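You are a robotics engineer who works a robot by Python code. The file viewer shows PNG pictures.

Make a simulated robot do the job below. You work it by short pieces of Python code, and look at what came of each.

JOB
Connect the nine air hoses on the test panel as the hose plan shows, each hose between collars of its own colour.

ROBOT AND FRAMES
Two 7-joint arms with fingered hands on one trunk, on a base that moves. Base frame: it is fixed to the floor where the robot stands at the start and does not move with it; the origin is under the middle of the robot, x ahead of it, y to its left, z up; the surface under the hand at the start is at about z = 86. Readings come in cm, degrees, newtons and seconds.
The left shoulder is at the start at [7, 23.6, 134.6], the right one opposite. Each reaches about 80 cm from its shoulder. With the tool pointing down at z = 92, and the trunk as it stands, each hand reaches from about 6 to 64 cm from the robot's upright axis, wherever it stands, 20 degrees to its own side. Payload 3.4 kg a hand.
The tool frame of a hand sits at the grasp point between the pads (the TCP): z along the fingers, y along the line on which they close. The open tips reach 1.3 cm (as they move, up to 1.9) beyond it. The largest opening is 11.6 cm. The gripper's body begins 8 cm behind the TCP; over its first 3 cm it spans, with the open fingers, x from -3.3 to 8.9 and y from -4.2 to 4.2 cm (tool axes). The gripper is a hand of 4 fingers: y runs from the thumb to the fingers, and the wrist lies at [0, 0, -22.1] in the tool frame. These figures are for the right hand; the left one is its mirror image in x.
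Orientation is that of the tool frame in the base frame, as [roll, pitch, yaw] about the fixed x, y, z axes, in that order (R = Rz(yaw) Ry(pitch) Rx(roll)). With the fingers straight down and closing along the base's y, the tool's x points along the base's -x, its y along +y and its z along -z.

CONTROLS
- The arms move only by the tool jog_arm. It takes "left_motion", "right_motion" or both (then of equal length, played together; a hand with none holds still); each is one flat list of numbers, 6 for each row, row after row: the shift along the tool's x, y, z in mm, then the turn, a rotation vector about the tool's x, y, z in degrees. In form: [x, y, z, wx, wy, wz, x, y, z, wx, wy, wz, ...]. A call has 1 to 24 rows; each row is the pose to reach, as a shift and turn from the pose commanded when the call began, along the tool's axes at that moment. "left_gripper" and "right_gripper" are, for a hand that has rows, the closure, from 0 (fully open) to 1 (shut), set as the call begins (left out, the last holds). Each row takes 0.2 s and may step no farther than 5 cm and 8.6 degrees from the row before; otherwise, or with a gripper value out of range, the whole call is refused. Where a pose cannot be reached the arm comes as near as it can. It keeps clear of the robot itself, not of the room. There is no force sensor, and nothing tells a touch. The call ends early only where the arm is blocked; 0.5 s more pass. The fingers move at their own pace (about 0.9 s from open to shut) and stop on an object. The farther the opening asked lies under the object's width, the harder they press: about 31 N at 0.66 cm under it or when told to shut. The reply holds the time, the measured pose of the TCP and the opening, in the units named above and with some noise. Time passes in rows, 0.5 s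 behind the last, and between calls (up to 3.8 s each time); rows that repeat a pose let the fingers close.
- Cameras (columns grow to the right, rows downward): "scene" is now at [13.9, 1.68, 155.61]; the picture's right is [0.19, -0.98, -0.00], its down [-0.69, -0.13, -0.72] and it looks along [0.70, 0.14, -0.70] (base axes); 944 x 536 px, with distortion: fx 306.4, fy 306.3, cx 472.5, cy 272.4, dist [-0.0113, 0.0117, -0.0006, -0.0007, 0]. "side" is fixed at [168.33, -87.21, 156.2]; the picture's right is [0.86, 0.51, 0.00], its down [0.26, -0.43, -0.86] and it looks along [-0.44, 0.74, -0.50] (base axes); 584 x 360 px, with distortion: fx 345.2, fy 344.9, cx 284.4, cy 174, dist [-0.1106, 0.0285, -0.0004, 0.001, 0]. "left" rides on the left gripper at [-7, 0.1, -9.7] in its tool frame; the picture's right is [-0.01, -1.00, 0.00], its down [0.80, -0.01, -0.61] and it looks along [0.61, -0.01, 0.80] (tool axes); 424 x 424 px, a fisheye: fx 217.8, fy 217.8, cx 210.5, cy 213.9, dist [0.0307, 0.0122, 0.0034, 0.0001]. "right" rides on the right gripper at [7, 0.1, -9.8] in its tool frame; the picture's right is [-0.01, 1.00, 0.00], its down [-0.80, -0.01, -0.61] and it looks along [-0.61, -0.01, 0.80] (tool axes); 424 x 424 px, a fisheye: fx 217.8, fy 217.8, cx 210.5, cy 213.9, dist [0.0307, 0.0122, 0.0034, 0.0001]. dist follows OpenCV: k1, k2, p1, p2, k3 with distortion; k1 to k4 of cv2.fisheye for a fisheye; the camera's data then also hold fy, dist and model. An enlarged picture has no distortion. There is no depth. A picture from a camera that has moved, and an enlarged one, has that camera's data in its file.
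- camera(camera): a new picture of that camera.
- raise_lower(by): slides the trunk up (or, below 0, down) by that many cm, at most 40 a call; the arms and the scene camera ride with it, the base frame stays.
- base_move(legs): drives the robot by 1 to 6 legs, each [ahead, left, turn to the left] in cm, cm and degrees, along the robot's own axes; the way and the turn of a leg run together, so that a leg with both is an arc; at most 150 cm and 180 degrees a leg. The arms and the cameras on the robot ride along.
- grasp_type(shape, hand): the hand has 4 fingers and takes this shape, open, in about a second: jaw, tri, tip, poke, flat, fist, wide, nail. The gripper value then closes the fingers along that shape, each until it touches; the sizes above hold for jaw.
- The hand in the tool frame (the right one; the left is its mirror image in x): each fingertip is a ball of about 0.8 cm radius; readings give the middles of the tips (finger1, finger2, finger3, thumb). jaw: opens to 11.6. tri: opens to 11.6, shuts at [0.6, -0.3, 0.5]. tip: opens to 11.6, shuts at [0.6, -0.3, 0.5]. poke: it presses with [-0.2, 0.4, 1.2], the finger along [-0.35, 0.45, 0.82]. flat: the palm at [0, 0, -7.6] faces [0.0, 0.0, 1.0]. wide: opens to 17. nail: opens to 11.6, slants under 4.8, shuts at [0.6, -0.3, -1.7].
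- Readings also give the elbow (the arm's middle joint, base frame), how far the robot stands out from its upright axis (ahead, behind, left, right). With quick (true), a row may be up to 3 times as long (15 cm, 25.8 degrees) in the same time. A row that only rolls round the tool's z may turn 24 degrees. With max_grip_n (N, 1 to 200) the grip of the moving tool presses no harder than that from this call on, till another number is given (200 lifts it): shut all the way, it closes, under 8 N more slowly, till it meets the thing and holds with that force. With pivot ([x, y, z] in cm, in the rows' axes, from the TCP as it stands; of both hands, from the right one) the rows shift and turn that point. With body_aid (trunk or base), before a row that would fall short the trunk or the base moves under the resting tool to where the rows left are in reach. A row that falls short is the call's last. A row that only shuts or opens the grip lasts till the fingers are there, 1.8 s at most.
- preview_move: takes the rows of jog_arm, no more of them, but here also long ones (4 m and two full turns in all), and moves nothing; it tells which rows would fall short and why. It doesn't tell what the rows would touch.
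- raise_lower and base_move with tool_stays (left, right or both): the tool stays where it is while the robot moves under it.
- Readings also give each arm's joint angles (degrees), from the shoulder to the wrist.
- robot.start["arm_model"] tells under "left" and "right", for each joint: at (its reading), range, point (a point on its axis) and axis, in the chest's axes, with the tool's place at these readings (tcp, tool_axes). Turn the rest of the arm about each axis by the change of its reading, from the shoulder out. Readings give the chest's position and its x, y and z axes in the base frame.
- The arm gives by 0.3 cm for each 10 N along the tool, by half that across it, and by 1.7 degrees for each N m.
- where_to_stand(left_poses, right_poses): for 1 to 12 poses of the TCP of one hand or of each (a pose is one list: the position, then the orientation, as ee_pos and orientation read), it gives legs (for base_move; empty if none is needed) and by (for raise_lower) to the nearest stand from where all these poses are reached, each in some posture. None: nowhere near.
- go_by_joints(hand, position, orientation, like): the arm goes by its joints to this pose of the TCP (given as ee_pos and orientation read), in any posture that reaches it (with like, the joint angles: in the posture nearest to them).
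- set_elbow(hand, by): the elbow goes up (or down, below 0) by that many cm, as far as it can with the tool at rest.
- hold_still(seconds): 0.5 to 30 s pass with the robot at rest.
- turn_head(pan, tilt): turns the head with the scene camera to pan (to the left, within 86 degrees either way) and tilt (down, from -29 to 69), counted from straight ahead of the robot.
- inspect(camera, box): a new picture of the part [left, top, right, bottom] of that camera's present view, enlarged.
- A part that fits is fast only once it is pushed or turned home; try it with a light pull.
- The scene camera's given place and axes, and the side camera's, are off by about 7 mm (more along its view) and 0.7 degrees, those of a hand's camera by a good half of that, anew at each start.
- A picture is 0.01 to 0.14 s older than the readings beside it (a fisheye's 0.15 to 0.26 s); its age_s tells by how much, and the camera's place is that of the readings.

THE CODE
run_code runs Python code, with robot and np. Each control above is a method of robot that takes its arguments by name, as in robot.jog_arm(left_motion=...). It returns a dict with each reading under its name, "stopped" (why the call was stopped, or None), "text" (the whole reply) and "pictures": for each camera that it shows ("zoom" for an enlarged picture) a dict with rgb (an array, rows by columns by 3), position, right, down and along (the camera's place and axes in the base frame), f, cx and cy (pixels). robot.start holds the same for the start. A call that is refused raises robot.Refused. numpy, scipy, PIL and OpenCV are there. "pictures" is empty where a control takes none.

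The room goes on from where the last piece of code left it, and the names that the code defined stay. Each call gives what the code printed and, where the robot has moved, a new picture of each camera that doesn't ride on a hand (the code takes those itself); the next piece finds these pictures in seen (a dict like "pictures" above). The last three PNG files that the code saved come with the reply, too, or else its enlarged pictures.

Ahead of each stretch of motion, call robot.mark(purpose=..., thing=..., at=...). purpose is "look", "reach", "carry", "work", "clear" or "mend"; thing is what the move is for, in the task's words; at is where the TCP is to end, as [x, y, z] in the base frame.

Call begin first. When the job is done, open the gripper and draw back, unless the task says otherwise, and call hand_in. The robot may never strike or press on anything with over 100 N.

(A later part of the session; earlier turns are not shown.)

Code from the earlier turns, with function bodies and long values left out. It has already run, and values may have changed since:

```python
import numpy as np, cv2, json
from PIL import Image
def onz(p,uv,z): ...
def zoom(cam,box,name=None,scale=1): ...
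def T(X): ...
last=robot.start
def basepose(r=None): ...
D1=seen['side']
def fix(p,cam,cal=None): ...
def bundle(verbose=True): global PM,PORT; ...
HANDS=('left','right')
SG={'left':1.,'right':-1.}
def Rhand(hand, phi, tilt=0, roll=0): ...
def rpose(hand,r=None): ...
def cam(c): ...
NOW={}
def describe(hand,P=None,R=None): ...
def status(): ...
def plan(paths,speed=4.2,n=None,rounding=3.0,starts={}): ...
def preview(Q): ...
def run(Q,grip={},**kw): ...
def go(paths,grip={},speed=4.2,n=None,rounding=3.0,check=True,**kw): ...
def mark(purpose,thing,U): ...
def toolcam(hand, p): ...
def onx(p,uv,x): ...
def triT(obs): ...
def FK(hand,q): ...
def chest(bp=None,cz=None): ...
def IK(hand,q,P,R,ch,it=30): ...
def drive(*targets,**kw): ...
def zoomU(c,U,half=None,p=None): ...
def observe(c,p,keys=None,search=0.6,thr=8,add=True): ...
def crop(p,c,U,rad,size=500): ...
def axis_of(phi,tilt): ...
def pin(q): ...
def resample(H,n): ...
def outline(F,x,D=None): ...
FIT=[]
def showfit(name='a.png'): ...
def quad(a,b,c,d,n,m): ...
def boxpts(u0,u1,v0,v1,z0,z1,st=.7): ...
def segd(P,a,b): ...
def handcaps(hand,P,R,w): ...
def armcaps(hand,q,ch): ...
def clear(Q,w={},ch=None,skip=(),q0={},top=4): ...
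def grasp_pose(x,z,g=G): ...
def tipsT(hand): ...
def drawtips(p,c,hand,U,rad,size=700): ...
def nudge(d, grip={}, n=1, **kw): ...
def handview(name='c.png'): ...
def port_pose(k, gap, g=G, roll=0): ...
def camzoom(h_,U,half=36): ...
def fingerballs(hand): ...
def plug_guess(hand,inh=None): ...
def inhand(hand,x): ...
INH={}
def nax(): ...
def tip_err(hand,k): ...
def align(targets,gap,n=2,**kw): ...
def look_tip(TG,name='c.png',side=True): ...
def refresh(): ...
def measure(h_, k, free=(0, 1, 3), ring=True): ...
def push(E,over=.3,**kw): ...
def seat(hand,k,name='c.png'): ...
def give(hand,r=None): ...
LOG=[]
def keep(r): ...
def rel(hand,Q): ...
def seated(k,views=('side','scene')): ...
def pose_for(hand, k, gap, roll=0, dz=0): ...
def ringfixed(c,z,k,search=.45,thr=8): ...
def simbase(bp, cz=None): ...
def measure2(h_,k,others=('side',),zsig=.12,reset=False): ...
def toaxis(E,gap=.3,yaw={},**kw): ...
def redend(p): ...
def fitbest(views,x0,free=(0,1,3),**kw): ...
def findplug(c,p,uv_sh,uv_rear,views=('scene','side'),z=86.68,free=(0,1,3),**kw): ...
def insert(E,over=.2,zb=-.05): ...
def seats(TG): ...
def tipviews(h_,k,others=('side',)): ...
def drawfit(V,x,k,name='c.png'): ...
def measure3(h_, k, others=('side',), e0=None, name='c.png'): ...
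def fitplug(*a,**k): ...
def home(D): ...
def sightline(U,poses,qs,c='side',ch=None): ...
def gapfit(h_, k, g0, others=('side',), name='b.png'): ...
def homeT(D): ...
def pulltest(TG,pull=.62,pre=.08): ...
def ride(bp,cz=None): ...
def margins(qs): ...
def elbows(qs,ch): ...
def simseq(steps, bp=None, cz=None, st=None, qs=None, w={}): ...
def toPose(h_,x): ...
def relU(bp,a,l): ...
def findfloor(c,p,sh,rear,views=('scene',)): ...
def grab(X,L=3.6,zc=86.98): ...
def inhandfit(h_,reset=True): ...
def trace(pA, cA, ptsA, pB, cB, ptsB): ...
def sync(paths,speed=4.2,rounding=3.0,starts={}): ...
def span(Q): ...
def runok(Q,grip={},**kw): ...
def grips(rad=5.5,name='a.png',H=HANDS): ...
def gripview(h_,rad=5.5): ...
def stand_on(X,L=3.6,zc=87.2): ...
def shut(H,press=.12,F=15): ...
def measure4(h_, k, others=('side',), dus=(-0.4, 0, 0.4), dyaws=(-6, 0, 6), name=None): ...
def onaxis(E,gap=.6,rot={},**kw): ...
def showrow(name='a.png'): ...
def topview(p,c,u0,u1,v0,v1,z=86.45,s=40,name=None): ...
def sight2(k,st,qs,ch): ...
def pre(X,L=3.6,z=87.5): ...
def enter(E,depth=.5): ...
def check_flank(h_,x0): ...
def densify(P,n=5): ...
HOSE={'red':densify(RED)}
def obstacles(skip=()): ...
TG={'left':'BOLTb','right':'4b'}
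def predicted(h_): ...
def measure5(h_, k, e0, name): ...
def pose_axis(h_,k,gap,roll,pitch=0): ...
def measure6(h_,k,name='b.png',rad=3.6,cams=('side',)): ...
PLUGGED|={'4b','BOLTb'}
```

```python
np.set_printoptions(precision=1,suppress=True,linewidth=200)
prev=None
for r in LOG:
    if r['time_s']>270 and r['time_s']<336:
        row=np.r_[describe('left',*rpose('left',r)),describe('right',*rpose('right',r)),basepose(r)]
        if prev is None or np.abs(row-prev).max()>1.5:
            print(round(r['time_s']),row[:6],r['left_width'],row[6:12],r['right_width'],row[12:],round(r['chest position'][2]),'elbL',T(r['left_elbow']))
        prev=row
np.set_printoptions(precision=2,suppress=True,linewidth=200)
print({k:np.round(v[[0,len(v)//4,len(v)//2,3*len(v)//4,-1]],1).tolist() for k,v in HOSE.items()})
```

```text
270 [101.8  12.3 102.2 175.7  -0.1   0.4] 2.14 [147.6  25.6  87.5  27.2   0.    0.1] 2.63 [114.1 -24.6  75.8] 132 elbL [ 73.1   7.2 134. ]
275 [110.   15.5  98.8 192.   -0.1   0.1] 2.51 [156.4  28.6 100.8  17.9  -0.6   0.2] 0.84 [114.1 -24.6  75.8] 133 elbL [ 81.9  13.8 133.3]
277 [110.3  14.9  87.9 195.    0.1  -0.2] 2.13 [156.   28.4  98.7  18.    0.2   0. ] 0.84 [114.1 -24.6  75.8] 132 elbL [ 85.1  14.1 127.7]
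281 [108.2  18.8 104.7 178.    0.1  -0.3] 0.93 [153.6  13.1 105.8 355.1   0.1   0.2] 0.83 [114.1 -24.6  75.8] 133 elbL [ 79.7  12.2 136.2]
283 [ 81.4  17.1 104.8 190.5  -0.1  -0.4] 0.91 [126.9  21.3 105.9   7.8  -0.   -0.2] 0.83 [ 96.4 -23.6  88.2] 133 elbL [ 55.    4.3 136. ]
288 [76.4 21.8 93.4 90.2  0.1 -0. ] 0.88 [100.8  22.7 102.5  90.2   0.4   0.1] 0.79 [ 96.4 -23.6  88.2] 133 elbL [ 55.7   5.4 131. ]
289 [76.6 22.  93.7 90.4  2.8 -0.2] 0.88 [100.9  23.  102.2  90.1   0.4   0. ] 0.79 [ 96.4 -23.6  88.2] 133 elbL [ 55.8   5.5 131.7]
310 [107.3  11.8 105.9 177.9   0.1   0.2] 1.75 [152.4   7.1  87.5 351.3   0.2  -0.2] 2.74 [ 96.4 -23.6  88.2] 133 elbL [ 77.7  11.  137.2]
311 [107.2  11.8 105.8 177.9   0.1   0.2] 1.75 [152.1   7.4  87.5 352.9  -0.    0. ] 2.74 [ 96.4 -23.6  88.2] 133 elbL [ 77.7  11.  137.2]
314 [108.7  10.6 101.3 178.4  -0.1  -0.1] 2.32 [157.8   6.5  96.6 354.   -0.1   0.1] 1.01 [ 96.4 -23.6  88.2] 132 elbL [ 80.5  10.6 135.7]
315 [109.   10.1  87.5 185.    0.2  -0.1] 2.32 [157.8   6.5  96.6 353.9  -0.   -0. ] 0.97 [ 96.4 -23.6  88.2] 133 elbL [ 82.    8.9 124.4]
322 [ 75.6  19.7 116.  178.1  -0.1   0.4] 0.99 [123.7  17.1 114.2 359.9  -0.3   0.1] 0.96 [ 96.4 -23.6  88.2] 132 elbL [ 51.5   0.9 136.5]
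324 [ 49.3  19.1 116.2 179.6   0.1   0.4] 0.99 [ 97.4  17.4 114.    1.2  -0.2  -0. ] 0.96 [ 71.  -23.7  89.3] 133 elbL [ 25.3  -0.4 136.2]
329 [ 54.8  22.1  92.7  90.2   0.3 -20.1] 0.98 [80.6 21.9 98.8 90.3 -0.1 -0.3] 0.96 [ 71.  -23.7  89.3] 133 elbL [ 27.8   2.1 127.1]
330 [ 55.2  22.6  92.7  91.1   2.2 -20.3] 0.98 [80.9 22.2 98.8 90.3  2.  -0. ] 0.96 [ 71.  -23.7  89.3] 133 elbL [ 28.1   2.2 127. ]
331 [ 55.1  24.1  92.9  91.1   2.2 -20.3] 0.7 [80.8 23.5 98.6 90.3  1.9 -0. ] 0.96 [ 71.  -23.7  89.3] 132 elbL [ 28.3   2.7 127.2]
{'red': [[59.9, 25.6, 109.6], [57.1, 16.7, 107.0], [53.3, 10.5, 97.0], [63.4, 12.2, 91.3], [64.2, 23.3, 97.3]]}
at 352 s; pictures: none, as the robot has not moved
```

```python
np.set_printoptions(precision=1,suppress=True,linewidth=200)
prev=None
for r in LOG:
    if r['time_s']<270:
        row=np.r_[describe('left',*rpose('left',r)),describe('right',*rpose('right',r)),basepose(r)]
        if prev is None or np.abs(row-prev).max()>6:
            print(round(r['time_s']),row[:6],r['left_width'],row[6:12],r['right_width'],row[12:],round(r['chest position'][2]))
        prev=row
np.set_printoptions(precision=2,suppress=True,linewidth=200)
```

```text
40 [ 70.7  20.   87.4 128.   -0.1   0.3] 2.38 [102.   22.3 100.   90.1  -0.   -0. ] 2.5 [ 69.3 -24.9  89.4] 143
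43 [ 72.9  16.1  87.9 118.2   0.2  -0.3] 0.0 [102.   22.4 100.1  90.1  -0.   -0. ] 2.5 [ 69.3 -24.9  89.4] 142
47 [ 70.   18.1  87.5 134.5   0.    0.2] 2.56 [102.   22.3 100.1  90.1  -0.   -0. ] 2.5 [ 69.3 -24.9  89.4] 142
51 [68.  21.8 93.1 90.7  0.2 -0.1] 0.78 [102.   22.3 100.1  90.1  -0.   -0. ] 2.5 [ 69.3 -24.9  89.4] 142
61 [ 40.4  19.   87.7 180.9  -0.3   0.1] 11.59 [ 87.9  18.  103.9  10.3   0.1  -0.2] 2.5 [ 69.3 -24.9  89.4] 143
65 [ 40.5  19.6  87.2 188.5   0.   -0.1] 1.13 [ 88.2  17.8 103.8  10.3   0.1  -0.2] 2.5 [ 69.3 -24.9  89.4] 143
68 [ 13.5   3.3  96.7 210.1  -0.1   0.6] 1.05 [ 88.   18.  103.8  10.3   0.1  -0.2] 2.5 [ 69.3 -24.9  89.4] 143
71 [ 13.6   3.4  96.8 210.2   0.    0.4] 1.05 [ 88.   17.9 103.8  10.2   0.2  -0.2] 2.5 [ 66.6 -21.7 102.1] 143
76 [ 13.5   3.4  96.8 210.2   0.    0.4] 1.05 [59.7 20.5 87.5 17.  -0.  -0. ] 2.5 [ 66.6 -21.7 102.1] 143
82 [ 28.1  11.8 106.  175.    0.    0.1] 0.82 [64.  22.2 98.3 89.9 -0.2  0.3] 0.58 [ 66.6 -21.7 102.1] 143
90 [ 28.1  11.8 106.  175.1   0.1   0. ] 0.68 [57.7 22.1 87.3 10.5  0.1 -0.1] 2.78 [ 66.6 -21.7 102.1] 143
96 [ 28.2  11.9 106.  175.1   0.1   0.1] 0.68 [88.  19.  96.5  2.  -0.3 -0.3] 1.07 [ 66.6 -21.7 102.1] 143
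99 [ 39.   17.9  87.8 181.3   0.    0. ] 2.66 [88.1 18.9 96.6  2.  -0.4 -0.3] 1.07 [ 66.6 -21.7 102.1] 143
104 [ 34.7  17.1 103.3 171.8  -0.6  -0.4] 1.1 [64.1 22.  98.8 90.   0.1  0. ] 1.07 [ 66.6 -21.7 102.1] 143
128 [ 59.8  23.  110.4  90.3  -0.2  -0.2] 1.1 [ 98.9  21.4 102.9  90.   -0.    0. ] 2.12 [ 66.6 -21.7 102.1] 143
135 [ 62.2  14.  120.  110.   -0.   -0.1] 2.72 [ 98.9  21.3 103.   90.    0.    0.1] 2.12 [ 66.6 -21.7 102.1] 143
139 [119.9 -15.5 120.   37.6  -0.2   0.1] 2.72 [137.8 -48.2 102.8  17.7  -0.    0.1] 2.12 [ 86.9 -30.4  29.7] 143
144 [108.   15.  113.   70.1   0.   -0.1] 2.72 [112.3  -6.6  87.5 271.6   0.2  -0.1] 2.7 [ 86.9 -30.4  29.7] 143
149 [109.    8.  103.9  80.    0.    0.1] 2.72 [122.8 -46.1  97.5 292.   -0.7  -0.1] 1.09 [ 86.9 -30.4  29.7] 143
153 [116.2   6.6  87.6  90.8   0.1  -0. ] 2.73 [122.9 -46.2  97.5 292.   -0.7  -0.1] 0.67 [ 86.9 -30.4  29.7] 143
157 [114.3   8.1 104.9  90.5  -0.1   0. ] 2.68 [125.7 -21.9 102.9 289.    0.1  -0. ] 2.85 [ 86.9 -30.4  29.7] 143
161 [112.  -48.6 104.9  50.5  -0.2  -0. ] 2.68 [102.  -79.2 102.7 249.5   0.1  -0.2] 2.85 [ 66.6 -61.1  -9.5] 142
168 [111.9 -48.7  65.   50.5  -0.1  -0. ] 2.68 [101.8 -79.3  62.9 249.5   0.1  -0.1] 2.85 [ 66.6 -61.1  -9.5] 103
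173 [111.9 -48.7  24.9  50.5  -0.2  -0. ] 2.68 [101.8 -79.2  22.8 249.5   0.1  -0.1] 2.85 [ 66.6 -61.1  -9.5] 63
174 [111.8 -48.7  18.   50.5  -0.1  -0. ] 2.68 [101.7 -79.1  15.9 249.5  -0.   -0.1] 2.85 [ 66.6 -61.1  -9.5] 56
177 [119.3 -44.1  15.8  49.8  -0.1  -0.2] 2.68 [104.3 -63.5   1.4 250.8   0.1   0.2] 2.83 [ 66.6 -61.1  -9.5] 56
182 [119.3 -44.   15.8  49.8   0.   -0.2] 2.68 [  92.9 -104.4    6.3  254.8   -0.4    0.2] 0.95 [ 66.6 -61.1  -9.5] 56
184 [113.3 -58.9   1.6  57.1  -0.2   0.4] 2.68 [  92.8 -104.4    6.3  254.8   -0.2    0.2] 0.95 [ 66.6 -61.1  -9.5] 56
188 [109.7 -59.8  35.8  59.4  -0.4  -0.4] 0.91 [  93.8 -104.9   36.   261.8   -0.3   -0.2] 0.95 [ 66.6 -61.1  -9.5] 56
194 [109.7 -59.8  75.6  59.5  -0.3  -0.3] 0.8 [  93.8 -104.9   75.9  261.8   -0.3   -0.2] 0.95 [ 66.6 -61.1  -9.5] 95
200 [109.8 -60.  115.7  59.5  -0.3  -0.3] 0.37 [  94.  -105.1  116.1  261.8   -0.3   -0.2] 0.95 [ 66.6 -61.1  -9.5] 136
201 [109.7 -59.9 122.7  59.5  -0.3  -0.3] 0.37 [  94.  -105.1  123.1  261.8   -0.3   -0.2] 0.95 [ 66.6 -61.1  -9.5] 143
208 [ 59.3  19.9 122.9 155.6  -0.2  -0.3] 0.0 [105.9   8.9 123.2 358.   -0.3  -0.2] 0.94 [ 65.1 -22.5  86.3] 143
212 [ 39.1  18.2  89.  179.6   0.   -0. ] 0.0 [ 65.8  17.9 116.  360.    0.2   0.1] 0.68 [ 65.1 -22.5  86.3] 142
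216 [ 41.8  15.2  89.4 155.3   0.   -0. ] 0.0 [80.7 21.9 93.5 90.2 -0.   0.2] 0.39 [ 65.1 -22.5  86.3] 143
220 [ 42.1  15.5  88.5 154.9  -0.   -0. ] 0.0 [83.2 17.9 88.6 22.   0.1  0.2] 0.29 [ 65.1 -22.5  86.3] 143
224 [ 36.5  16.2  87.4 163.8  -0.2   0.3] 2.53 [86.  17.5 88.5 25.1 -0.1 -0.4] 2.75 [ 65.1 -22.5  86.3] 143
233 [44.  22.4 92.3 90.4  0.   0. ] 0.06 [80.9 21.9 93.2 90.2  0.1  0.1] 0.37 [ 65.1 -22.5  86.3] 143
234 [43.9 22.6 92.7 90.4  0.   0. ] 0.06 [80.7 22.  93.5 96.7  2.9 -0.1] 0.37 [ 65.1 -22.5  86.3] 143
242 [ 47.9  16.8 120.   99.8  -0.1  -0. ] 2.57 [ 95.   12.1 119.9  50.1   0.4   0.2] 2.58 [ 65.1 -22.5  86.3] 143
247 [133.5  17.6 120.   59.   -0.   -0. ] 2.57 [166.2 -16.9 120.    9.2   0.4   0.1] 2.58 [120.4 -23.7  45.5] 143
249 [133.5  17.4 109.1  59.   -0.   -0. ] 2.57 [166.2 -16.8 109.    9.3   0.3   0.1] 2.58 [120.4 -23.7  45.5] 132
252 [129.1  44.   88.8  89.4  -0.1   0.2] 2.14 [129.7  -7.1  88.7 270.2   0.1  -0.1] 2.14 [120.4 -23.7  45.5] 132
259 [153.4  39.9  88.1 119.9   0.2 -22.2] 0.0 [166.3  -7.3  87.8 270.9   0.4   0. ] 0.0 [120.4 -23.7  45.5] 132
265 [127.8  14.1 102.3 145.8   0.1   0.3] 2.14 [170.8  -0.3 100.9 354.8   0.2   0.1] 2.27 [120.4 -23.7  45.5] 132
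267 [101.8  12.3 102.2 175.7   0.1   0.4] 2.14 [146.3  21.3 101.1  24.7   0.2   0.1] 2.27 [114.1 -24.6  75.8] 132
at 352 s; pictures: none, as the robot has not moved
```

```python
def sim2(steps,bp=None,cz=None,st=None,qs=None,w={},top=3,ch=None):
    qs=qs or {h_:np.array(last[h_+'_joint angles']) for h_ in HANDS}
    ch=ch or chest(); st=dict(st or {h_:describe(h_) for h_ in HANDS})
    for s in steps:
        if isinstance(s,tuple):
            c1=chest(np.array(s[1],float),s[2] if len(s)>2 else ch[0][2])
            st={h_:describe(h_,c1[0]+c1[1]@ch[1].T@(x[:3]-ch[0]),c1[1]@ch[1].T@Rhand(h_,*x[3:])) for h_,x in st.items()}
            ch=c1; print(s,{h_:np.round(x,1) for h_,x in st.items()}); continue
        Q=sync(s,starts=st) if len({len(v) for v in s.values()})==1 else plan(s,starts=st); qs=clear(Q,w,ch,q0=qs,top=top)
        if len(Q)==2: print('    span max %.1f'%np.linalg.norm(Q['left'][:,:3]-Q['right'][:,:3],axis=1).max())
        for h_ in Q: st[h_]=Q[h_][-1].copy()
        print('   ',margins(qs),elbows(qs,ch))
    return st,qs,ch
RET={'left':[[54.1,24.2,94.9,90,2,-22],[49,22.5,98,90,0,-12],[48,19,108,92,0,0],[50,16.8,120,105,0,0]],
     'right':[[80.9,24,101,90,1.5,0],[81.5,22,105,88,0,0],[87,17,113,60,0,0],[97,12,120,20,0,0]]}
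xf=np.array([133.8,47,86.68,92,0]); xn=np.array([136.6,-10.5,86.68,270,0])
st,qs,ch=sim2([RET,('ride',(93,-26.5,68)),('ride',(123,-24,43)),{'left':[[134,36,104,85],grasp_pose(xf,88.5,1.7)],'right':[[143,-9,104,285],grasp_pose(xn,88.5,1.7)]}],w={'left':2.4,'right':2.4},top=4)
```

```text
right/tip/4b 0.9@0; left/tip/BOLTb 1.0@0; left/link/HATCHb 1.1@0; left/palm/HATCHb 1.3@0; left/cam/sign 2.9@4; left/tip/sign 5.5@8; both// 15.7@0 | n 13
    span max 47.2
    {'left': ([111, 59, -96, 117, 105, -96, -16], 'min 18@j6'), 'right': ([86, 71, -67, 127, 101, -107, 37], 'min 8@j6')} {'left': array([ 26.,  -1., 138.]), 'right': array([120.,  -6., 133.])}
('ride', (93, -26.5, 68)) {'left': array([ 88.5,  19.1, 120. ,  83.7,   0. ,   0. ]), 'right': array([130.5,  -2.5, 120. , 358.7,  -0. ,   0. ])}
('ride', (123, -24, 43)) {'left': array([138.1,  19.2, 120. ,  58.7,   0. ,   0. ]), 'right': array([167.1, -18.1, 120. , 333.7,  -0. ,   0. ])}
left/elbow/plate 9.1@13; left/fore/plate 9.2@12; left/upper/plate 10.6@13; left/link/plate 18.1@8; left/upper/sign 22.6@7; left/elbow/sign 27.4@7; both// 22.0@9 | n 14
    span max 50.4
    {'left': ([73, 44, -107, 48, 101, -60, -38], 'min 39@j3'), 'right': ([55, 11, -107, 111, 49, -83, 151], 'min 21@j7')} {'left': array([115.,  24., 125.]), 'right': array([162., -23., 116.])}
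at 352 s; pictures: none, as the robot has not moved
```

```python
RET['right'][-1]=[99,12,117.5,15,0,0]
mark('clear','blue hose between valve 4 and BOLT',RET['left'][-1])
nudge({'left':[[0,.35,0]]*2,'right':[[0,.35,0]]*2},grip={'left':.79,'right':.79})
Q=sync(RET); clear(Q,{'left':2.4,'right':2.4}); runok(Q)
```

```text
right/tip/4b 0.9@0; left/tip/BOLTb 0.9@0; left/link/HATCHb 1.2@0; left/palm/HATCHb 1.3@0; left/cam/sign 2.9@4; left/tip/sign 5.5@9; both// 15.6@0 | n 14
{"left joints allow a turn about the tool's z of": [160.0, -190.0], "right joints allow a turn about the tool's z of": [130.0, -210.0]}
None
left [ 50.24  16.62 119.94 104.9    0.39   0.03] w 2.49 elb [ 25.34  -0.94 138.62] q [112.3, 59.3, -96.3, 119.1, 105.7, -95.6, -14.6]
right [ 99.24  11.82 117.66  14.77   0.41   0.24] w 2.43 elb [120.61  -8.83 132.66] q [83.9, 77.7, -68.0, 129.9, 98.9, -103.1, 37.7]
base [ 70.82 -23.32  89.6 ] chest z 132.37 t 356.6
[[-1.87, 2.05, 0.43], [1.92, 2.09, 0.33], [1.85, -2.03, 0.42], [-1.87, -2.08, 0.52]] [[1.88, 2.1, 0.4], [-1.95, 1.99, 0.5], [-1.93, -2.09, 0.42], [1.87, -2.09, 0.58]]
at 357 s; pictures: scene, side
```

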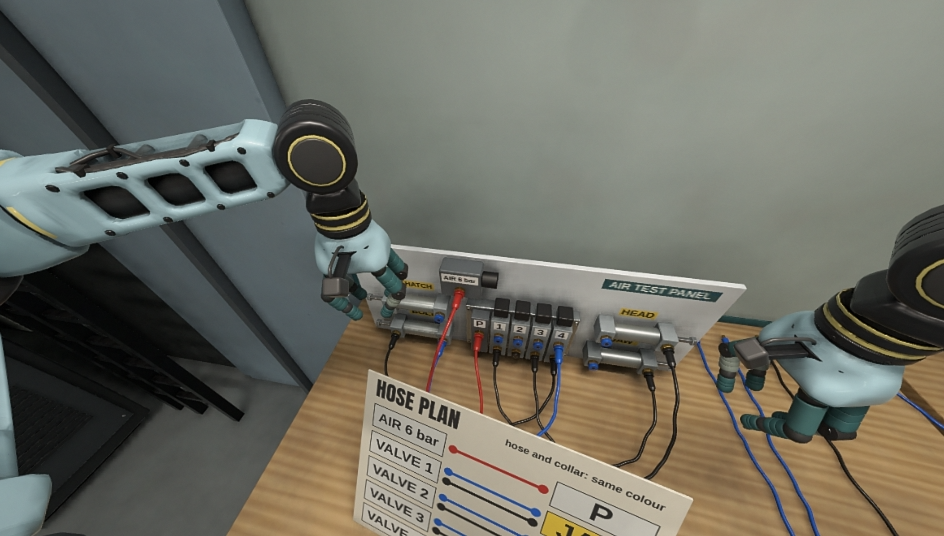

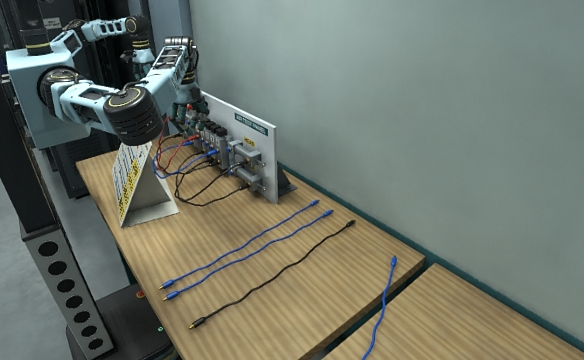

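```python
a=zoom('side',[120,110,290,215]); Image.fromarray(a['rgb']).resize((1460,900),Image.LANCZOS).save('a.png')
Image.fromarray(np.hstack([cv2.resize(cam(h_)['rgb'],(800,800),interpolation=cv2.INTER_CUBIC) for h_ in HANDS])).save('b.png')
a=zoom('scene',[360,240,720,444]); Image.fromarray(a['rgb']).resize((1416,804),Image.LANCZOS).save('c.png')
```

```text
at 357 s; pictures: a.png, b.png, c.png
```

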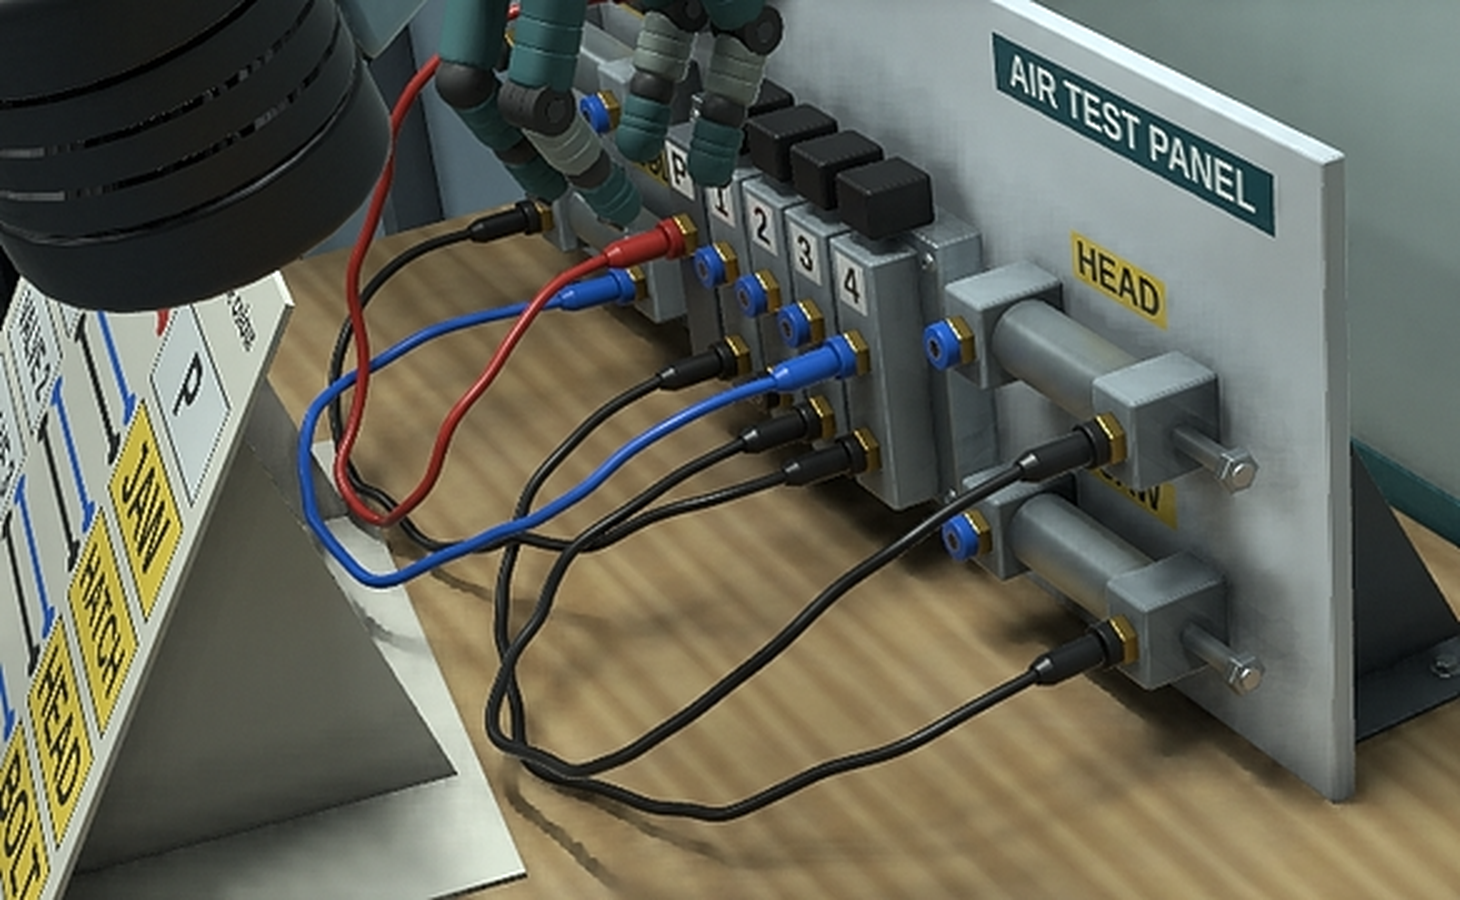

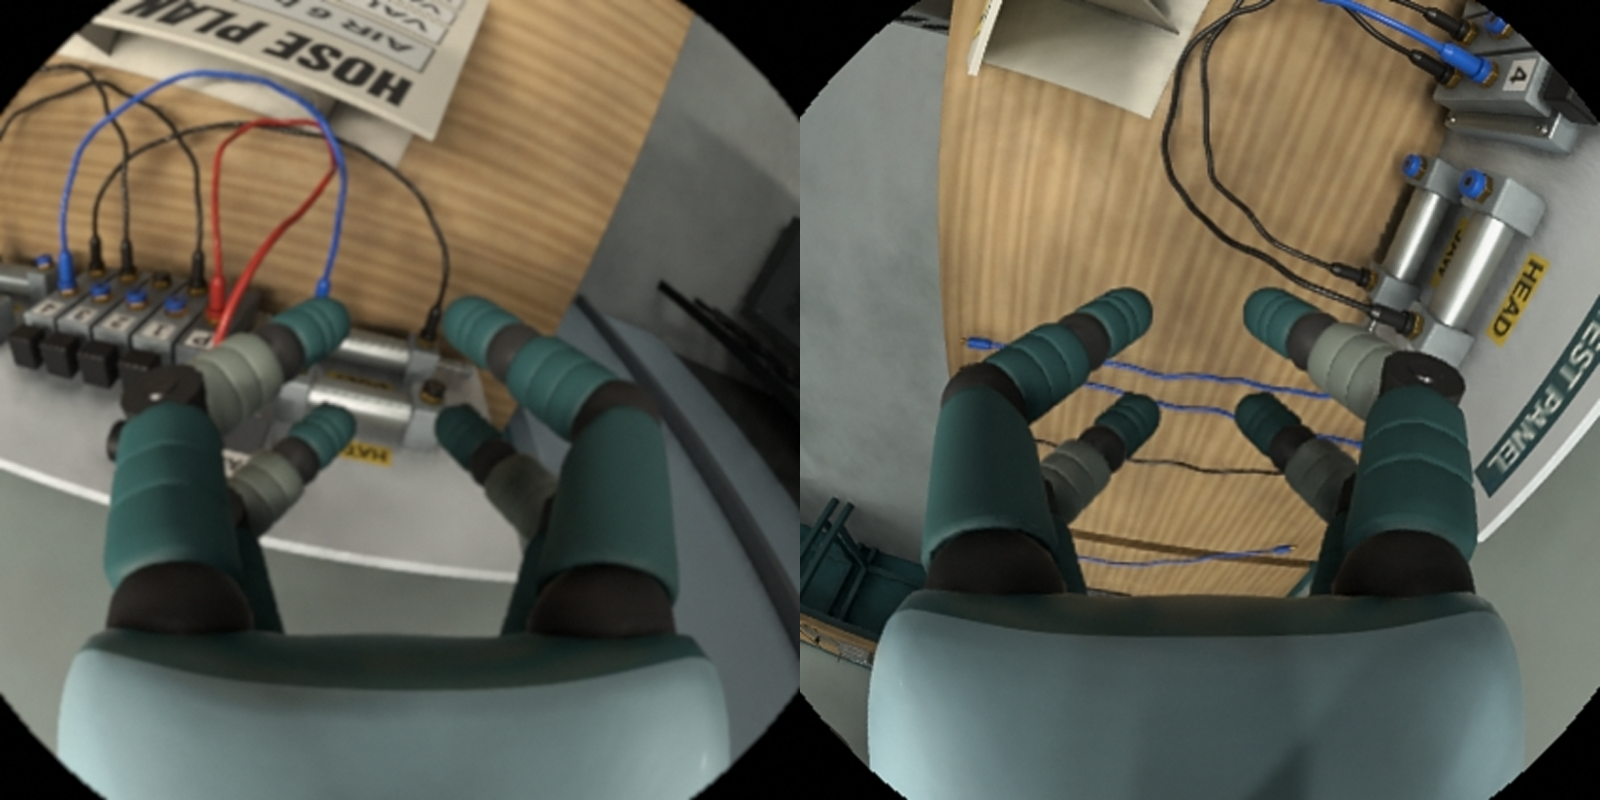

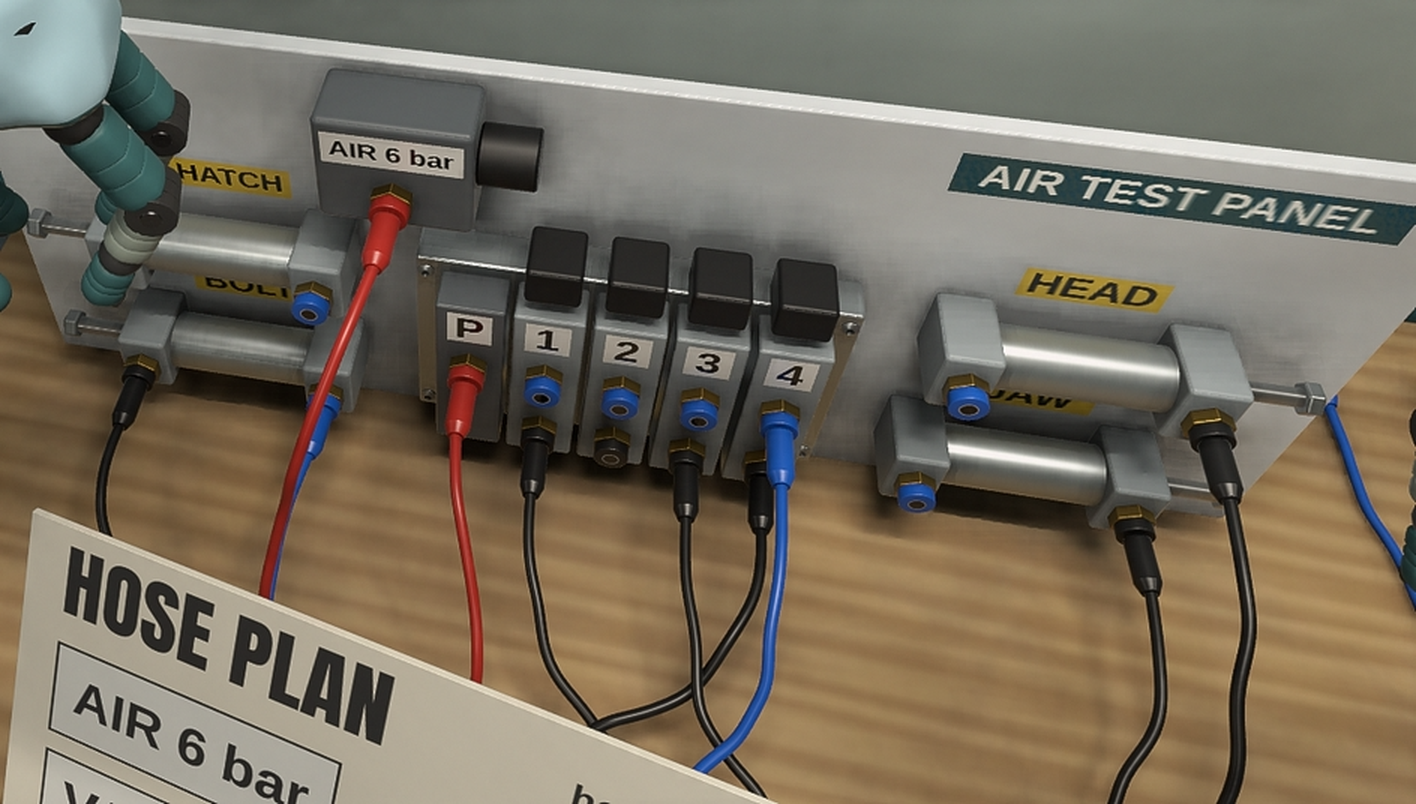

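```python
def poly(W,step=.7):
    W=np.array(W,float); L=np.r_[0,np.cumsum(np.linalg.norm(np.diff(W,axis=0),axis=1))]; s=np.arange(0,L[-1],step)
    return np.array([np.interp(s,L,W[:,j]) for j in range(3)]).T
HOSE['b4']=poly([[80.8,24.5,97.7],[80.5,19,96.5],[79,13,94.5],[74,8,92],[66,5,91],[59,8,91.5],[56,14,92],[55.4,24,92]])
mark('reach','black hose for valve 2 and HATCH',[134,43,88.5])
r=drive((93,-26.5,68),(123,-24,43)); print(r['stopped']); status()
```

```text
None
left [138.02  17.57 120.    57.78   0.44  -0.16] w 2.49 elb [108.29  23.48 138.49] q [112.3, 59.5, -96.3, 119.2, 105.7, -95.6, -14.7]
right [167.78 -21.64 117.87 327.54   0.66   0.27] w 2.43 elb [167.95 -51.6  132.67] q [83.9, 77.5, -68.0, 130.0, 98.9, -103.1, 37.9]
base [122.81 -25.26  42.1 ] chest z 132.47 t 360.2
at 360 s; pictures: scene, side
```

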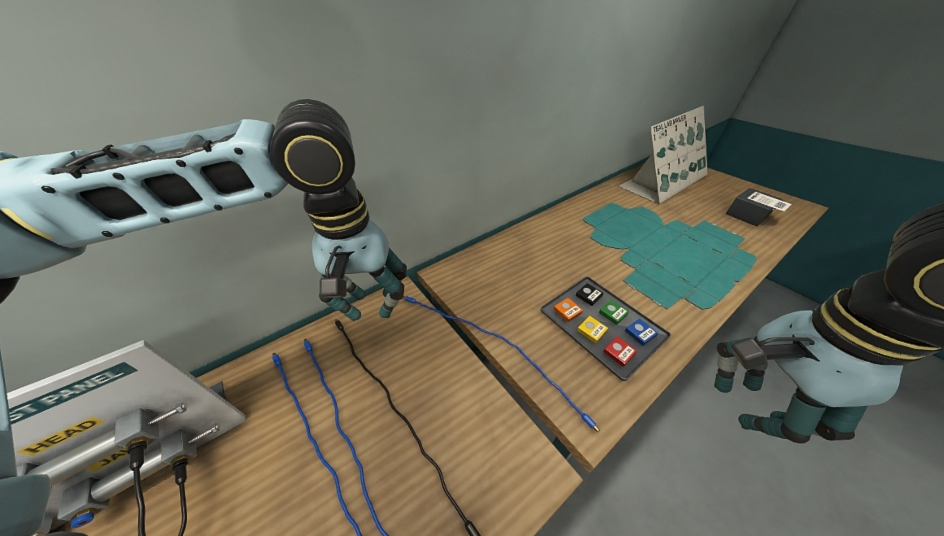

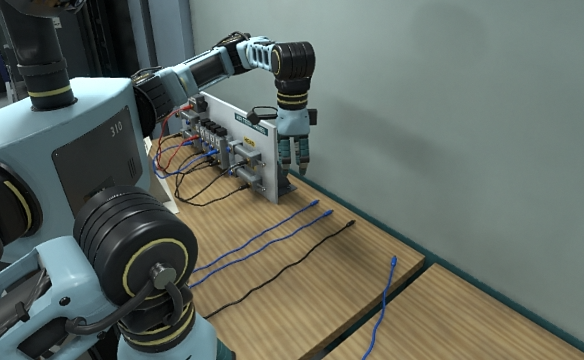

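```python
FIT.clear()
ps=cam('scene')
xf=findplug('scene',ps,(337,322),(343,331))
xn=findplug('scene',ps,(476,536),(468,522),views=('scene',))
print(len(FIT),[np.shape(f) for f in FIT])
showrow()
```

```text
[133.09  47.42  86.68  92.85   0.  ] 0.27
[136.32  -8.85  86.68 287.7    0.  ] 0.25
2 [(400, 800, 3), (400, 400, 3)]
at 360 s; pictures: a.png
```

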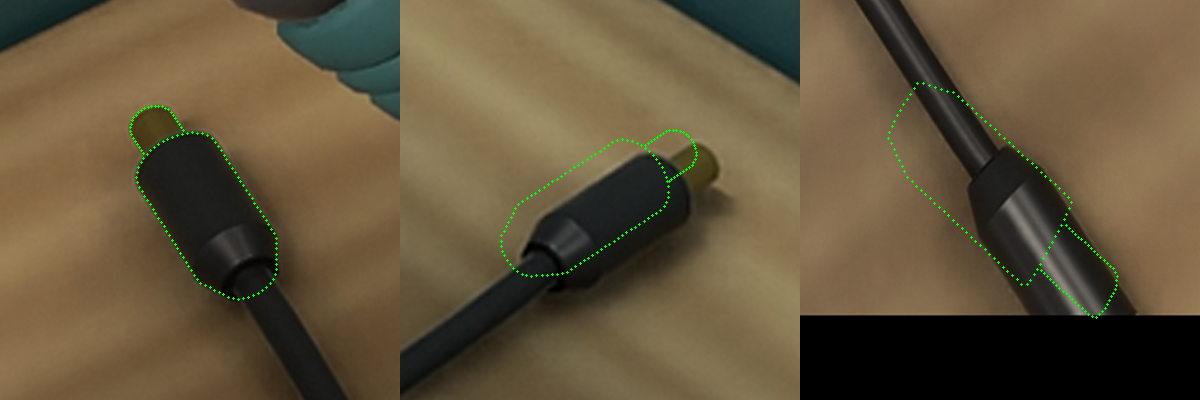

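```python
q=fix(ps,'scene'); a=T(onz(q,[(467.3,520.5),(473.5,534),(461,510)],86.68)); print(a)
xn=np.r_[a[0]+3.0*axis_of(274,0),274,0]; print(xn)
PICK={'left':[[134,35,103,85],grasp_pose(xf,88.6,1.7)],'right':[[142,-9,103,285],grasp_pose(xn,88.6,1.7)]}
Q=sync(PICK); clear(Q,{'left':2.4,'right':2.4}); print(preview(Q))
st,qs,ch=sim2([PICK,{'left':[grasp_pose(xf,86.9,1.7)],'right':[grasp_pose(xn,86.9,1.7)]}])
```

```text
[[136.32  -7.41  86.68]
 [136.12  -9.46  86.68]
 [136.29  -5.59  86.68]]
[136.53 -10.41  86.68 274.     0.  ]
left/fore/plate 9.7@12; left/elbow/plate 10.1@12; left/upper/plate 11.6@12; left/link/plate 17.9@10; left/upper/sign 22.5@7; left/elbow/sign 26.7@7; both// 21.2@9 | n 14
every row is in reach
left fingertips at the last pose, as now bent (base frame): [[141.9, -7.0, 88.2], [143.1, -3.4, 88.2], [139.2, -2.2, 88.2], [137.9, -5.8, 88.1]]
right fingertips at the last pose, as now bent (base frame): [[128.5, -51.9, 88.2], [127.4, -55.5, 88.0], [123.5, -54.4, 88.2], [124.5, -50.7, 88.1]]
left/fore/plate 9.7@12; left/elbow/plate 10.1@12; left/upper/plate 11.6@12; left/upper/sign 22.5@7; left/elbow/sign 26.7@7; both// 21.2@9 | n 14
    span max 50.7
    {'left': ([72, 43, -107, 41, 104, -61, -42], 'min 39@j4'), 'right': ([55, 8, -106, 107, 51, -83, 145], 'min 27@j7')} {'left': array([116.,  23., 125.]), 'right': array([161., -24., 116.])}
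left/fore/plate 10.3@0; left/elbow/plate 10.4@0; left/upper/plate 11.9@0; left/upper/sign 23.0@0; left/elbow/sign 28.0@0; both// 22.9@0 | n 1
    span max 50.7
    {'left': ([69, 40, -107, 36, 106, -60, -45], 'min 33@j4'), 'right': ([54, 8, -107, 105, 49, -81, 144], 'min 27@j7')} {'left': array([117.,  22., 124.]), 'right': array([160., -24., 116.])}
at 360 s; pictures: scene, side
```

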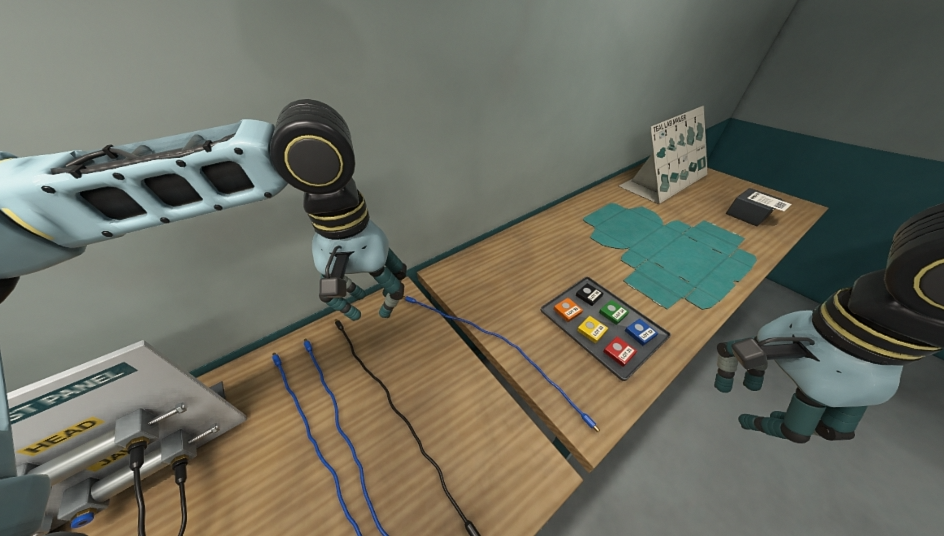

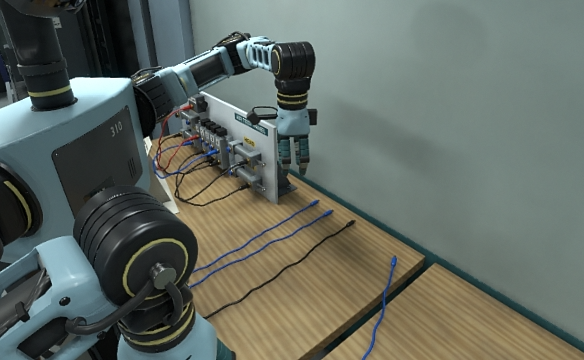

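```python
def rel(bp,ahead,left,z,dphi): 
    a=np.radians(bp[2]); return [bp[0]+ahead*np.cos(a)-left*np.sin(a),bp[1]+ahead*np.sin(a)+left*np.cos(a),z,(bp[2]+dphi)%360]
bp=basepose()
for h_ in HANDS: INH[h_]=(np.array([SG[h_]*3.65,.12,.75]),np.array([SG[h_],0,0]))
LIFT={'left':[[133.4,42,92,95],[136,33,105,112],rel(bp,43.5,19,116,90)],'right':[[136.5,-6.5,92,276],[152,-12,104,294],rel(bp,41.5,-29,114.5,-90)]}
print(LIFT)
def TURN(kl,kr): return {'left':[[43,19.5,109.5,168],[43,20.5,105.5,125],[43.6,21.7,103,95],pose_for('left',kl,1.0)],'right':[[88,18,107.5,12],[78.5,19.5,103,55],[72.6,21,98.5,86],pose_for('right',kr,1.0)]}
for stand in [(64,-24,90),(60,-24,90),(68,-24,90)]:
    print('---',stand)
    s2,q2,c2=sim2([LIFT,('ride',stand),TURN('HATCHk','2k')],st=st,qs=dict(qs),w={'left':1.3,'right':1.3},top=5)
    print(sight2('HATCHk',s2,q2,c2),sight2('2k',s2,q2,c2))
```

```text
{'left': [[133.4, 42, 92, 95], [136, 33, 105, 112], [np.float64(142.34383173955518), np.float64(17.99977651422725), 116, np.float64(132.1)]], 'right': [[136.5, -6.5, 92, 276], [152, -12, 104, 294], [np.float64(173.0403577676263), np.float64(-18.955917090519932), 114.5, np.float64(312.1)]]}
--- (64, -24, 90)
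left/fore/plate 9.7@1; left/elbow/plate 10.0@0; left/upper/plate 11.5@0; left/link/plate 18.7@1; left/tip/plate 18.9@1; left/upper/sign 22.9@3; left/elbow/sign 27.6@3; both// 21.5@1 | n 14
    span max 50.1
    {'left': ([110, 52, -103, 111, 102, -88, 58], 'min 26@j6'), 'right': ([88, 71, -80, 116, 93, -97, 46], 'min 17@j6')} {'left': array([112.,  24., 138.]), 'right': array([169., -49., 133.])}
('ride', (64, -24, 90)) {'left': array([ 45. ,  19.5, 116. , 180. ,   0. ,   0. ]), 'right': array([ 93. ,  17.5, 114.5,   0. ,  -0. ,   0. ])}
right/tip/3k 0.9@14; right/tip/1k 1.0@14; right/link/1k 1.8@14; right/link/3k 1.9@14; right/link/b4 2.2@14; left/cam/sign 4.9@8; right/cam/sign 5.9@9; both// 17.9@12 | n 15
    span max 47.5
    {'left': ([94, 48, -110, 103, 89, -73, -36], 'min 37@j3'), 'right': ([72, 28, -97, 89, 74, -75, -25], 'min 40@j6')} {'left': array([ 22.,   3., 133.]), 'right': array([ 98.,   7., 124.])}
('HATCHk', [('relbow', -4.1), ('rupper', -2.6), ('rfore', -1.8), ('llink', 0.7)]) ('2k', [('rlink', -0.2), ('rtip', 0.0), ('rpalm', 5.8), ('rflange', 9.6)])
--- (60, -24, 90)
left/fore/plate 9.7@1; left/elbow/plate 10.0@0; left/upper/plate 11.5@0; left/link/plate 18.7@1; left/tip/plate 18.9@1; left/upper/sign 22.9@3; left/elbow/sign 27.6@3; both// 21.5@1 | n 14
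    span max 50.1
    {'left': ([110, 52, -103, 111, 102, -88, 58], 'min 26@j6'), 'right': ([88, 71, -80, 116, 93, -97, 46], 'min 17@j6')} {'left': array([112.,  24., 138.]), 'right': array([169., -49., 133.])}
('ride', (60, -24, 90)) {'left': array([ 41. ,  19.5, 116. , 180. ,   0. ,   0. ]), 'right': array([ 89. ,  17.5, 114.5,   0. ,  -0. ,   0. ])}
right/tip/3k 0.9@14; right/tip/1k 1.0@14; right/link/1k 1.8@14; right/link/3k 1.9@14; right/link/b4 2.2@13; left/cam/sign 4.9@8; right/cam/sign 5.9@9; both// 17.9@12 | n 15
    span max 47.4
    {'left': ([94, 42, -109, 101, 90, -73, -31], 'min 38@j3'), 'right': ([72, 35, -97, 93, 74, -74, -29], 'min 40@j6')} {'left': array([ 20.,   5., 133.]), 'right': array([ 97.,   6., 125.])}
('HATCHk', [('relbow', -2.9), ('rupper', -1.4), ('rfore', -1.2), ('llink', 0.7)]) ('2k', [('rlink', -0.2), ('rtip', 0.0), ('rpalm', 5.8), ('rflange', 9.6)])
--- (68, -24, 90)
left/fore/plate 9.7@1; left/elbow/plate 10.0@0; left/upper/plate 11.5@0; left/link/plate 18.7@1; left/tip/plate 18.9@1; left/upper/sign 22.9@3; left/elbow/sign 27.6@3; both// 21.5@1 | n 14
    span max 50.1
    {'left': ([110, 52, -103, 111, 102, -88, 58], 'min 26@j6'), 'right': ([88, 71, -80, 116, 93, -97, 46], 'min 17@j6')} {'left': array([112.,  24., 138.]), 'right': array([169., -49., 133.])}
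('ride', (68, -24, 90)) {'left': array([ 49. ,  19.5, 116. , 180. ,   0. ,   0. ]), 'right': array([ 97. ,  17.5, 114.5,   0. ,  -0. ,   0. ])}
right/tip/3k 0.9@15; right/tip/1k 1.0@15; right/link/1k 1.8@15; right/link/3k 1.9@15; right/link/b4 2.2@14; left/cam/sign 4.9@9; left/link/sign 5.1@1; both// 17.9@13 | n 16
    span max 47.6
    {'left': ([95, 54, -111, 103, 89, -73, -41], 'min 36@j3'), 'right': ([73, 20, -98, 85, 75, -75, -23], 'min 39@j6')} {'left': array([ 24.,   1., 133.]), 'right': array([ 98.,   8., 124.])}
('HATCHk', [('relbow', -4.5), ('rupper', -3.0), ('rfore', -2.2), ('llink', 0.7)]) ('2k', [('rlink', -0.2), ('rtip', 0.0), ('rpalm', 5.8), ('relbow', 9.0)])
at 360 s; pictures: none, as the robot has not moved
```

```python
def camof(h_,x):
    R=Rhand(h_,*x[3:]); s=-SG[h_]; o=np.array(x[:3])+R@[s*7,.1,-9.75]
    A=np.array([[0,-1,0],[.8,0,-.61],[.61,0,.8]]) if h_=='left' else np.array([[0,1,0],[-.8,0,-.61],[-.61,0,.8]])
    return o,A@R.T
def sight3(c,k,st,qs,ch,back=.9):
    U=PORT[k]-nax()*back; px=None
    if c=='side': o=T(fix(D1,'side')['position']); t0=.3
    elif c=='scene': o=ch[0]+ch[1]@(chest()[1].T@(T(cam('scene')['position'])-chest()[0])); t0=.2
    else:
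        o,A=camof(c,st[c]); d=A@(U-o); th=np.arctan2(np.hypot(*d[:2]),d[2]); px=np.round(218*th*(1+.0307*th**2+.0122*th**4)*d[:2]/np.hypot(*d[:2])); t0=.12
    L=np.linalg.norm(U-o); S=o+(U-o)*np.linspace(t0,1-1.2/L,200)[:,None]; out=[]
    for h_,x in st.items():
        caps=[c_ for c_ in handcaps(h_,np.array(x[:3]),Rhand(h_,*x[3:]),1.1) if not(h_==c and c_[0] in('cam','palm'))]+armcaps(h_,qs[h_],ch)
        out+=[(round(float(segd(S,a,b).min()-r),1),h_[0]+nm) for nm,a,b,r in caps]
    for nm,pts in obstacles((k,)).items(): out.append((round(float(segd(pts,S[0],S[-1]).min()-(.3 if nm in HOSE else 0)),1),nm))
    d={}
    for v,nm in sorted(out): d.setdefault(nm,v)
    return c,k,px,list(d.items())[:4]
s2,q2,c2=sim2([LIFT,('ride',(64,-24,90)),TURN('HATCHk','2k')],st=st,qs=dict(qs),w={'left':1.3,'right':1.3},top=1)
print(sight3('scene','HATCHk',s2,q2,c2)); print(sight3('scene','2k',s2,q2,c2)); print(sight3('side','2k',s2,q2,c2))
for L in [s2['left'],[45,21.5,103,88,0,0],[46,21,104,85,0,0],[46,22,103,85,0,0],[47,20,106,85,0,0],[46,23,107,85,0,0]]:
    s3=dict(s2); s3['left']=np.array(L,float); print(np.round(L,1),sight3('left','2k',s3,q2,c2))
```

```text
left/fore/plate 9.7@1; left/upper/sign 22.9@3; left/elbow/sign 27.6@3; both// 21.5@1 | n 14
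    span max 50.1
    {'left': ([110, 52, -103, 111, 102, -88, 58], 'min 26@j6'), 'right': ([88, 71, -80, 116, 93, -97, 46], 'min 17@j6')} {'left': array([112.,  24., 138.]), 'right': array([169., -49., 133.])}
('ride', (64, -24, 90)) {'left': array([ 45. ,  19.5, 116. , 180. ,   0. ,   0. ]), 'right': array([ 93. ,  17.5, 114.5,   0. ,  -0. ,   0. ])}
right/tip/3k 0.9@14; left/cam/sign 4.9@8; right/cam/sign 5.9@9; both// 17.9@12 | n 15
    span max 47.5
    {'left': ([94, 48, -110, 103, 89, -73, -36], 'min 37@j3'), 'right': ([72, 28, -97, 89, 74, -75, -25], 'min 40@j6')} {'left': array([ 22.,   3., 133.]), 'right': array([ 98.,   7., 124.])}
('scene', 'HATCHk', None, [('lpalm', -0.8), ('llink', -0.3), ('ltip', 1.4), ('lcam', 2.5)])
('scene', '2k', None, [('rpalm', -1.1), ('rcam', 0.7), ('rflange', 0.8), ('rlink', 1.0)])
('side', '2k', None, [('b4', -0.2), ('rlink', -0.2), ('rtip', 0.0), ('3k', 1.4)])
[ 43.7  22.3 102.3  90.2   0.    0. ] ('left', '2k', array([-204.,  -19.]), [('rlink', 0.1), ('rtip', 0.3), ('red', 0.6), ('P', 1.0)])
[ 45.   21.5 103.   88.    0.    0. ] ('left', '2k', array([-189.,  -11.]), [('rlink', -0.1), ('rtip', 0.1), ('red', 0.9), ('P', 1.3)])
[ 46  21 104  85   0   0] ('left', '2k', array([-174.,   -5.]), [('rlink', -0.2), ('rtip', 0.1), ('red', 1.2), ('llink', 1.5)])
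[ 46  22 103  85   0   0] ('left', '2k', array([-181.,   -6.]), [('rlink', -0.1), ('rtip', 0.2), ('red', 1.0), ('P', 1.3)])
[ 47  20 106  85   0   0] ('left', '2k', array([-160.,   -8.]), [('rlink', -0.4), ('rtip', 0.2), ('llink', 1.1), ('red', 1.1)])
[ 46  23 107  85   0   0] ('left', '2k', array([-169.,  -27.]), [('rlink', 0.2), ('rtip', 0.7), ('P', 1.6), ('llink', 1.7)])
at 360 s; pictures: none, as the robot has not moved
```

```python
mark('reach','plugs of the black hose for valve 2 and HATCH',PICK['left'][-1])
Q=sync(PICK); runok(Q,{'left':.77,'right':.77})
```

```text
{"left joints allow a turn about the tool's z of": [130.0, -210.0], "right joints allow a turn about the tool's z of": [80.0, -340.0]}
None
left [133.57  43.69  88.63  92.63  -0.22   0.17] w 2.7 elb [115.49  23.37 124.89] q [71.9, 44.3, -104.8, 45.2, 100.6, -61.5, -39.8]
right [136.45  -6.74  88.59 273.78  -0.19  -0.2 ] w 2.65 elb [160.98 -24.64 115.77] q [54.1, 9.1, -105.3, 108.7, 49.4, -83.9, 145.2]
base [122.82 -25.26  42.1 ] chest z 132.33 t 364.5
[[-1.92, 2.08, 0.42], [1.91, 2.26, 0.43], [1.89, -2.05, 0.47], [-1.96, -2.18, 0.41]] [[1.93, 2.17, 0.31], [-1.9, 2.07, 0.48], [-1.87, -2.13, 0.51], [1.88, -2.18, 0.46]]
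at 365 s; pictures: scene, side
```

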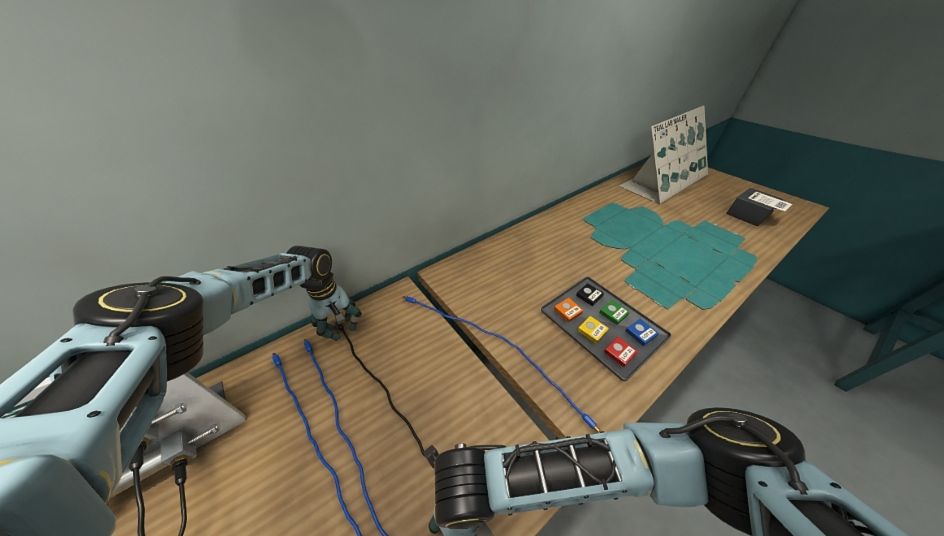

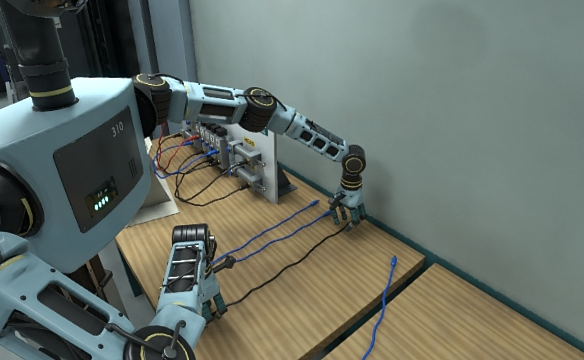

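```python
FIT.clear(); X={'left':check_flank('left',xf),'right':check_flank('right',xn)}; showrow()
```

```text
left plug [133.44  47.22  86.68  92.59   0.  ] 0.35 in hand [3.53 0.12 1.9 ] yaw -0.0
right plug [136.45 -10.41  86.68 272.58   0.  ] 0.45 in hand [-3.7  -0.3   1.86] yaw -1.2
at 365 s; pictures: a.png
```

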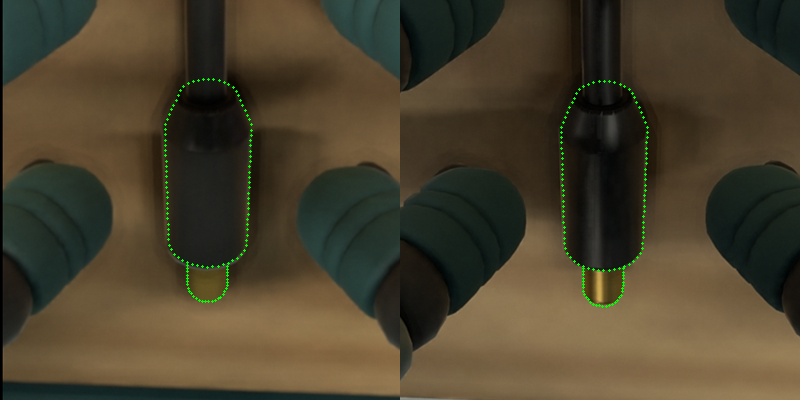

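```python
pre(X); grab(X)
```

```text
left [133.86  43.46  87.28  92.57   0.16   0.04] [[-1.85, 0.61, 0.22], [1.85, 1.06, 0.35], [1.91, -1.14, 0.46], [-1.93, -0.94, 0.19]] 1.11
right [136.23  -6.94  87.21 272.94   0.15   0.2 ] [[1.88, 0.82, 0.3], [-1.93, 1.54, 0.43], [-1.9, -0.86, 0.33], [1.93, -0.86, 0.24]] 0.94
at 367 s; pictures: scene, side
```

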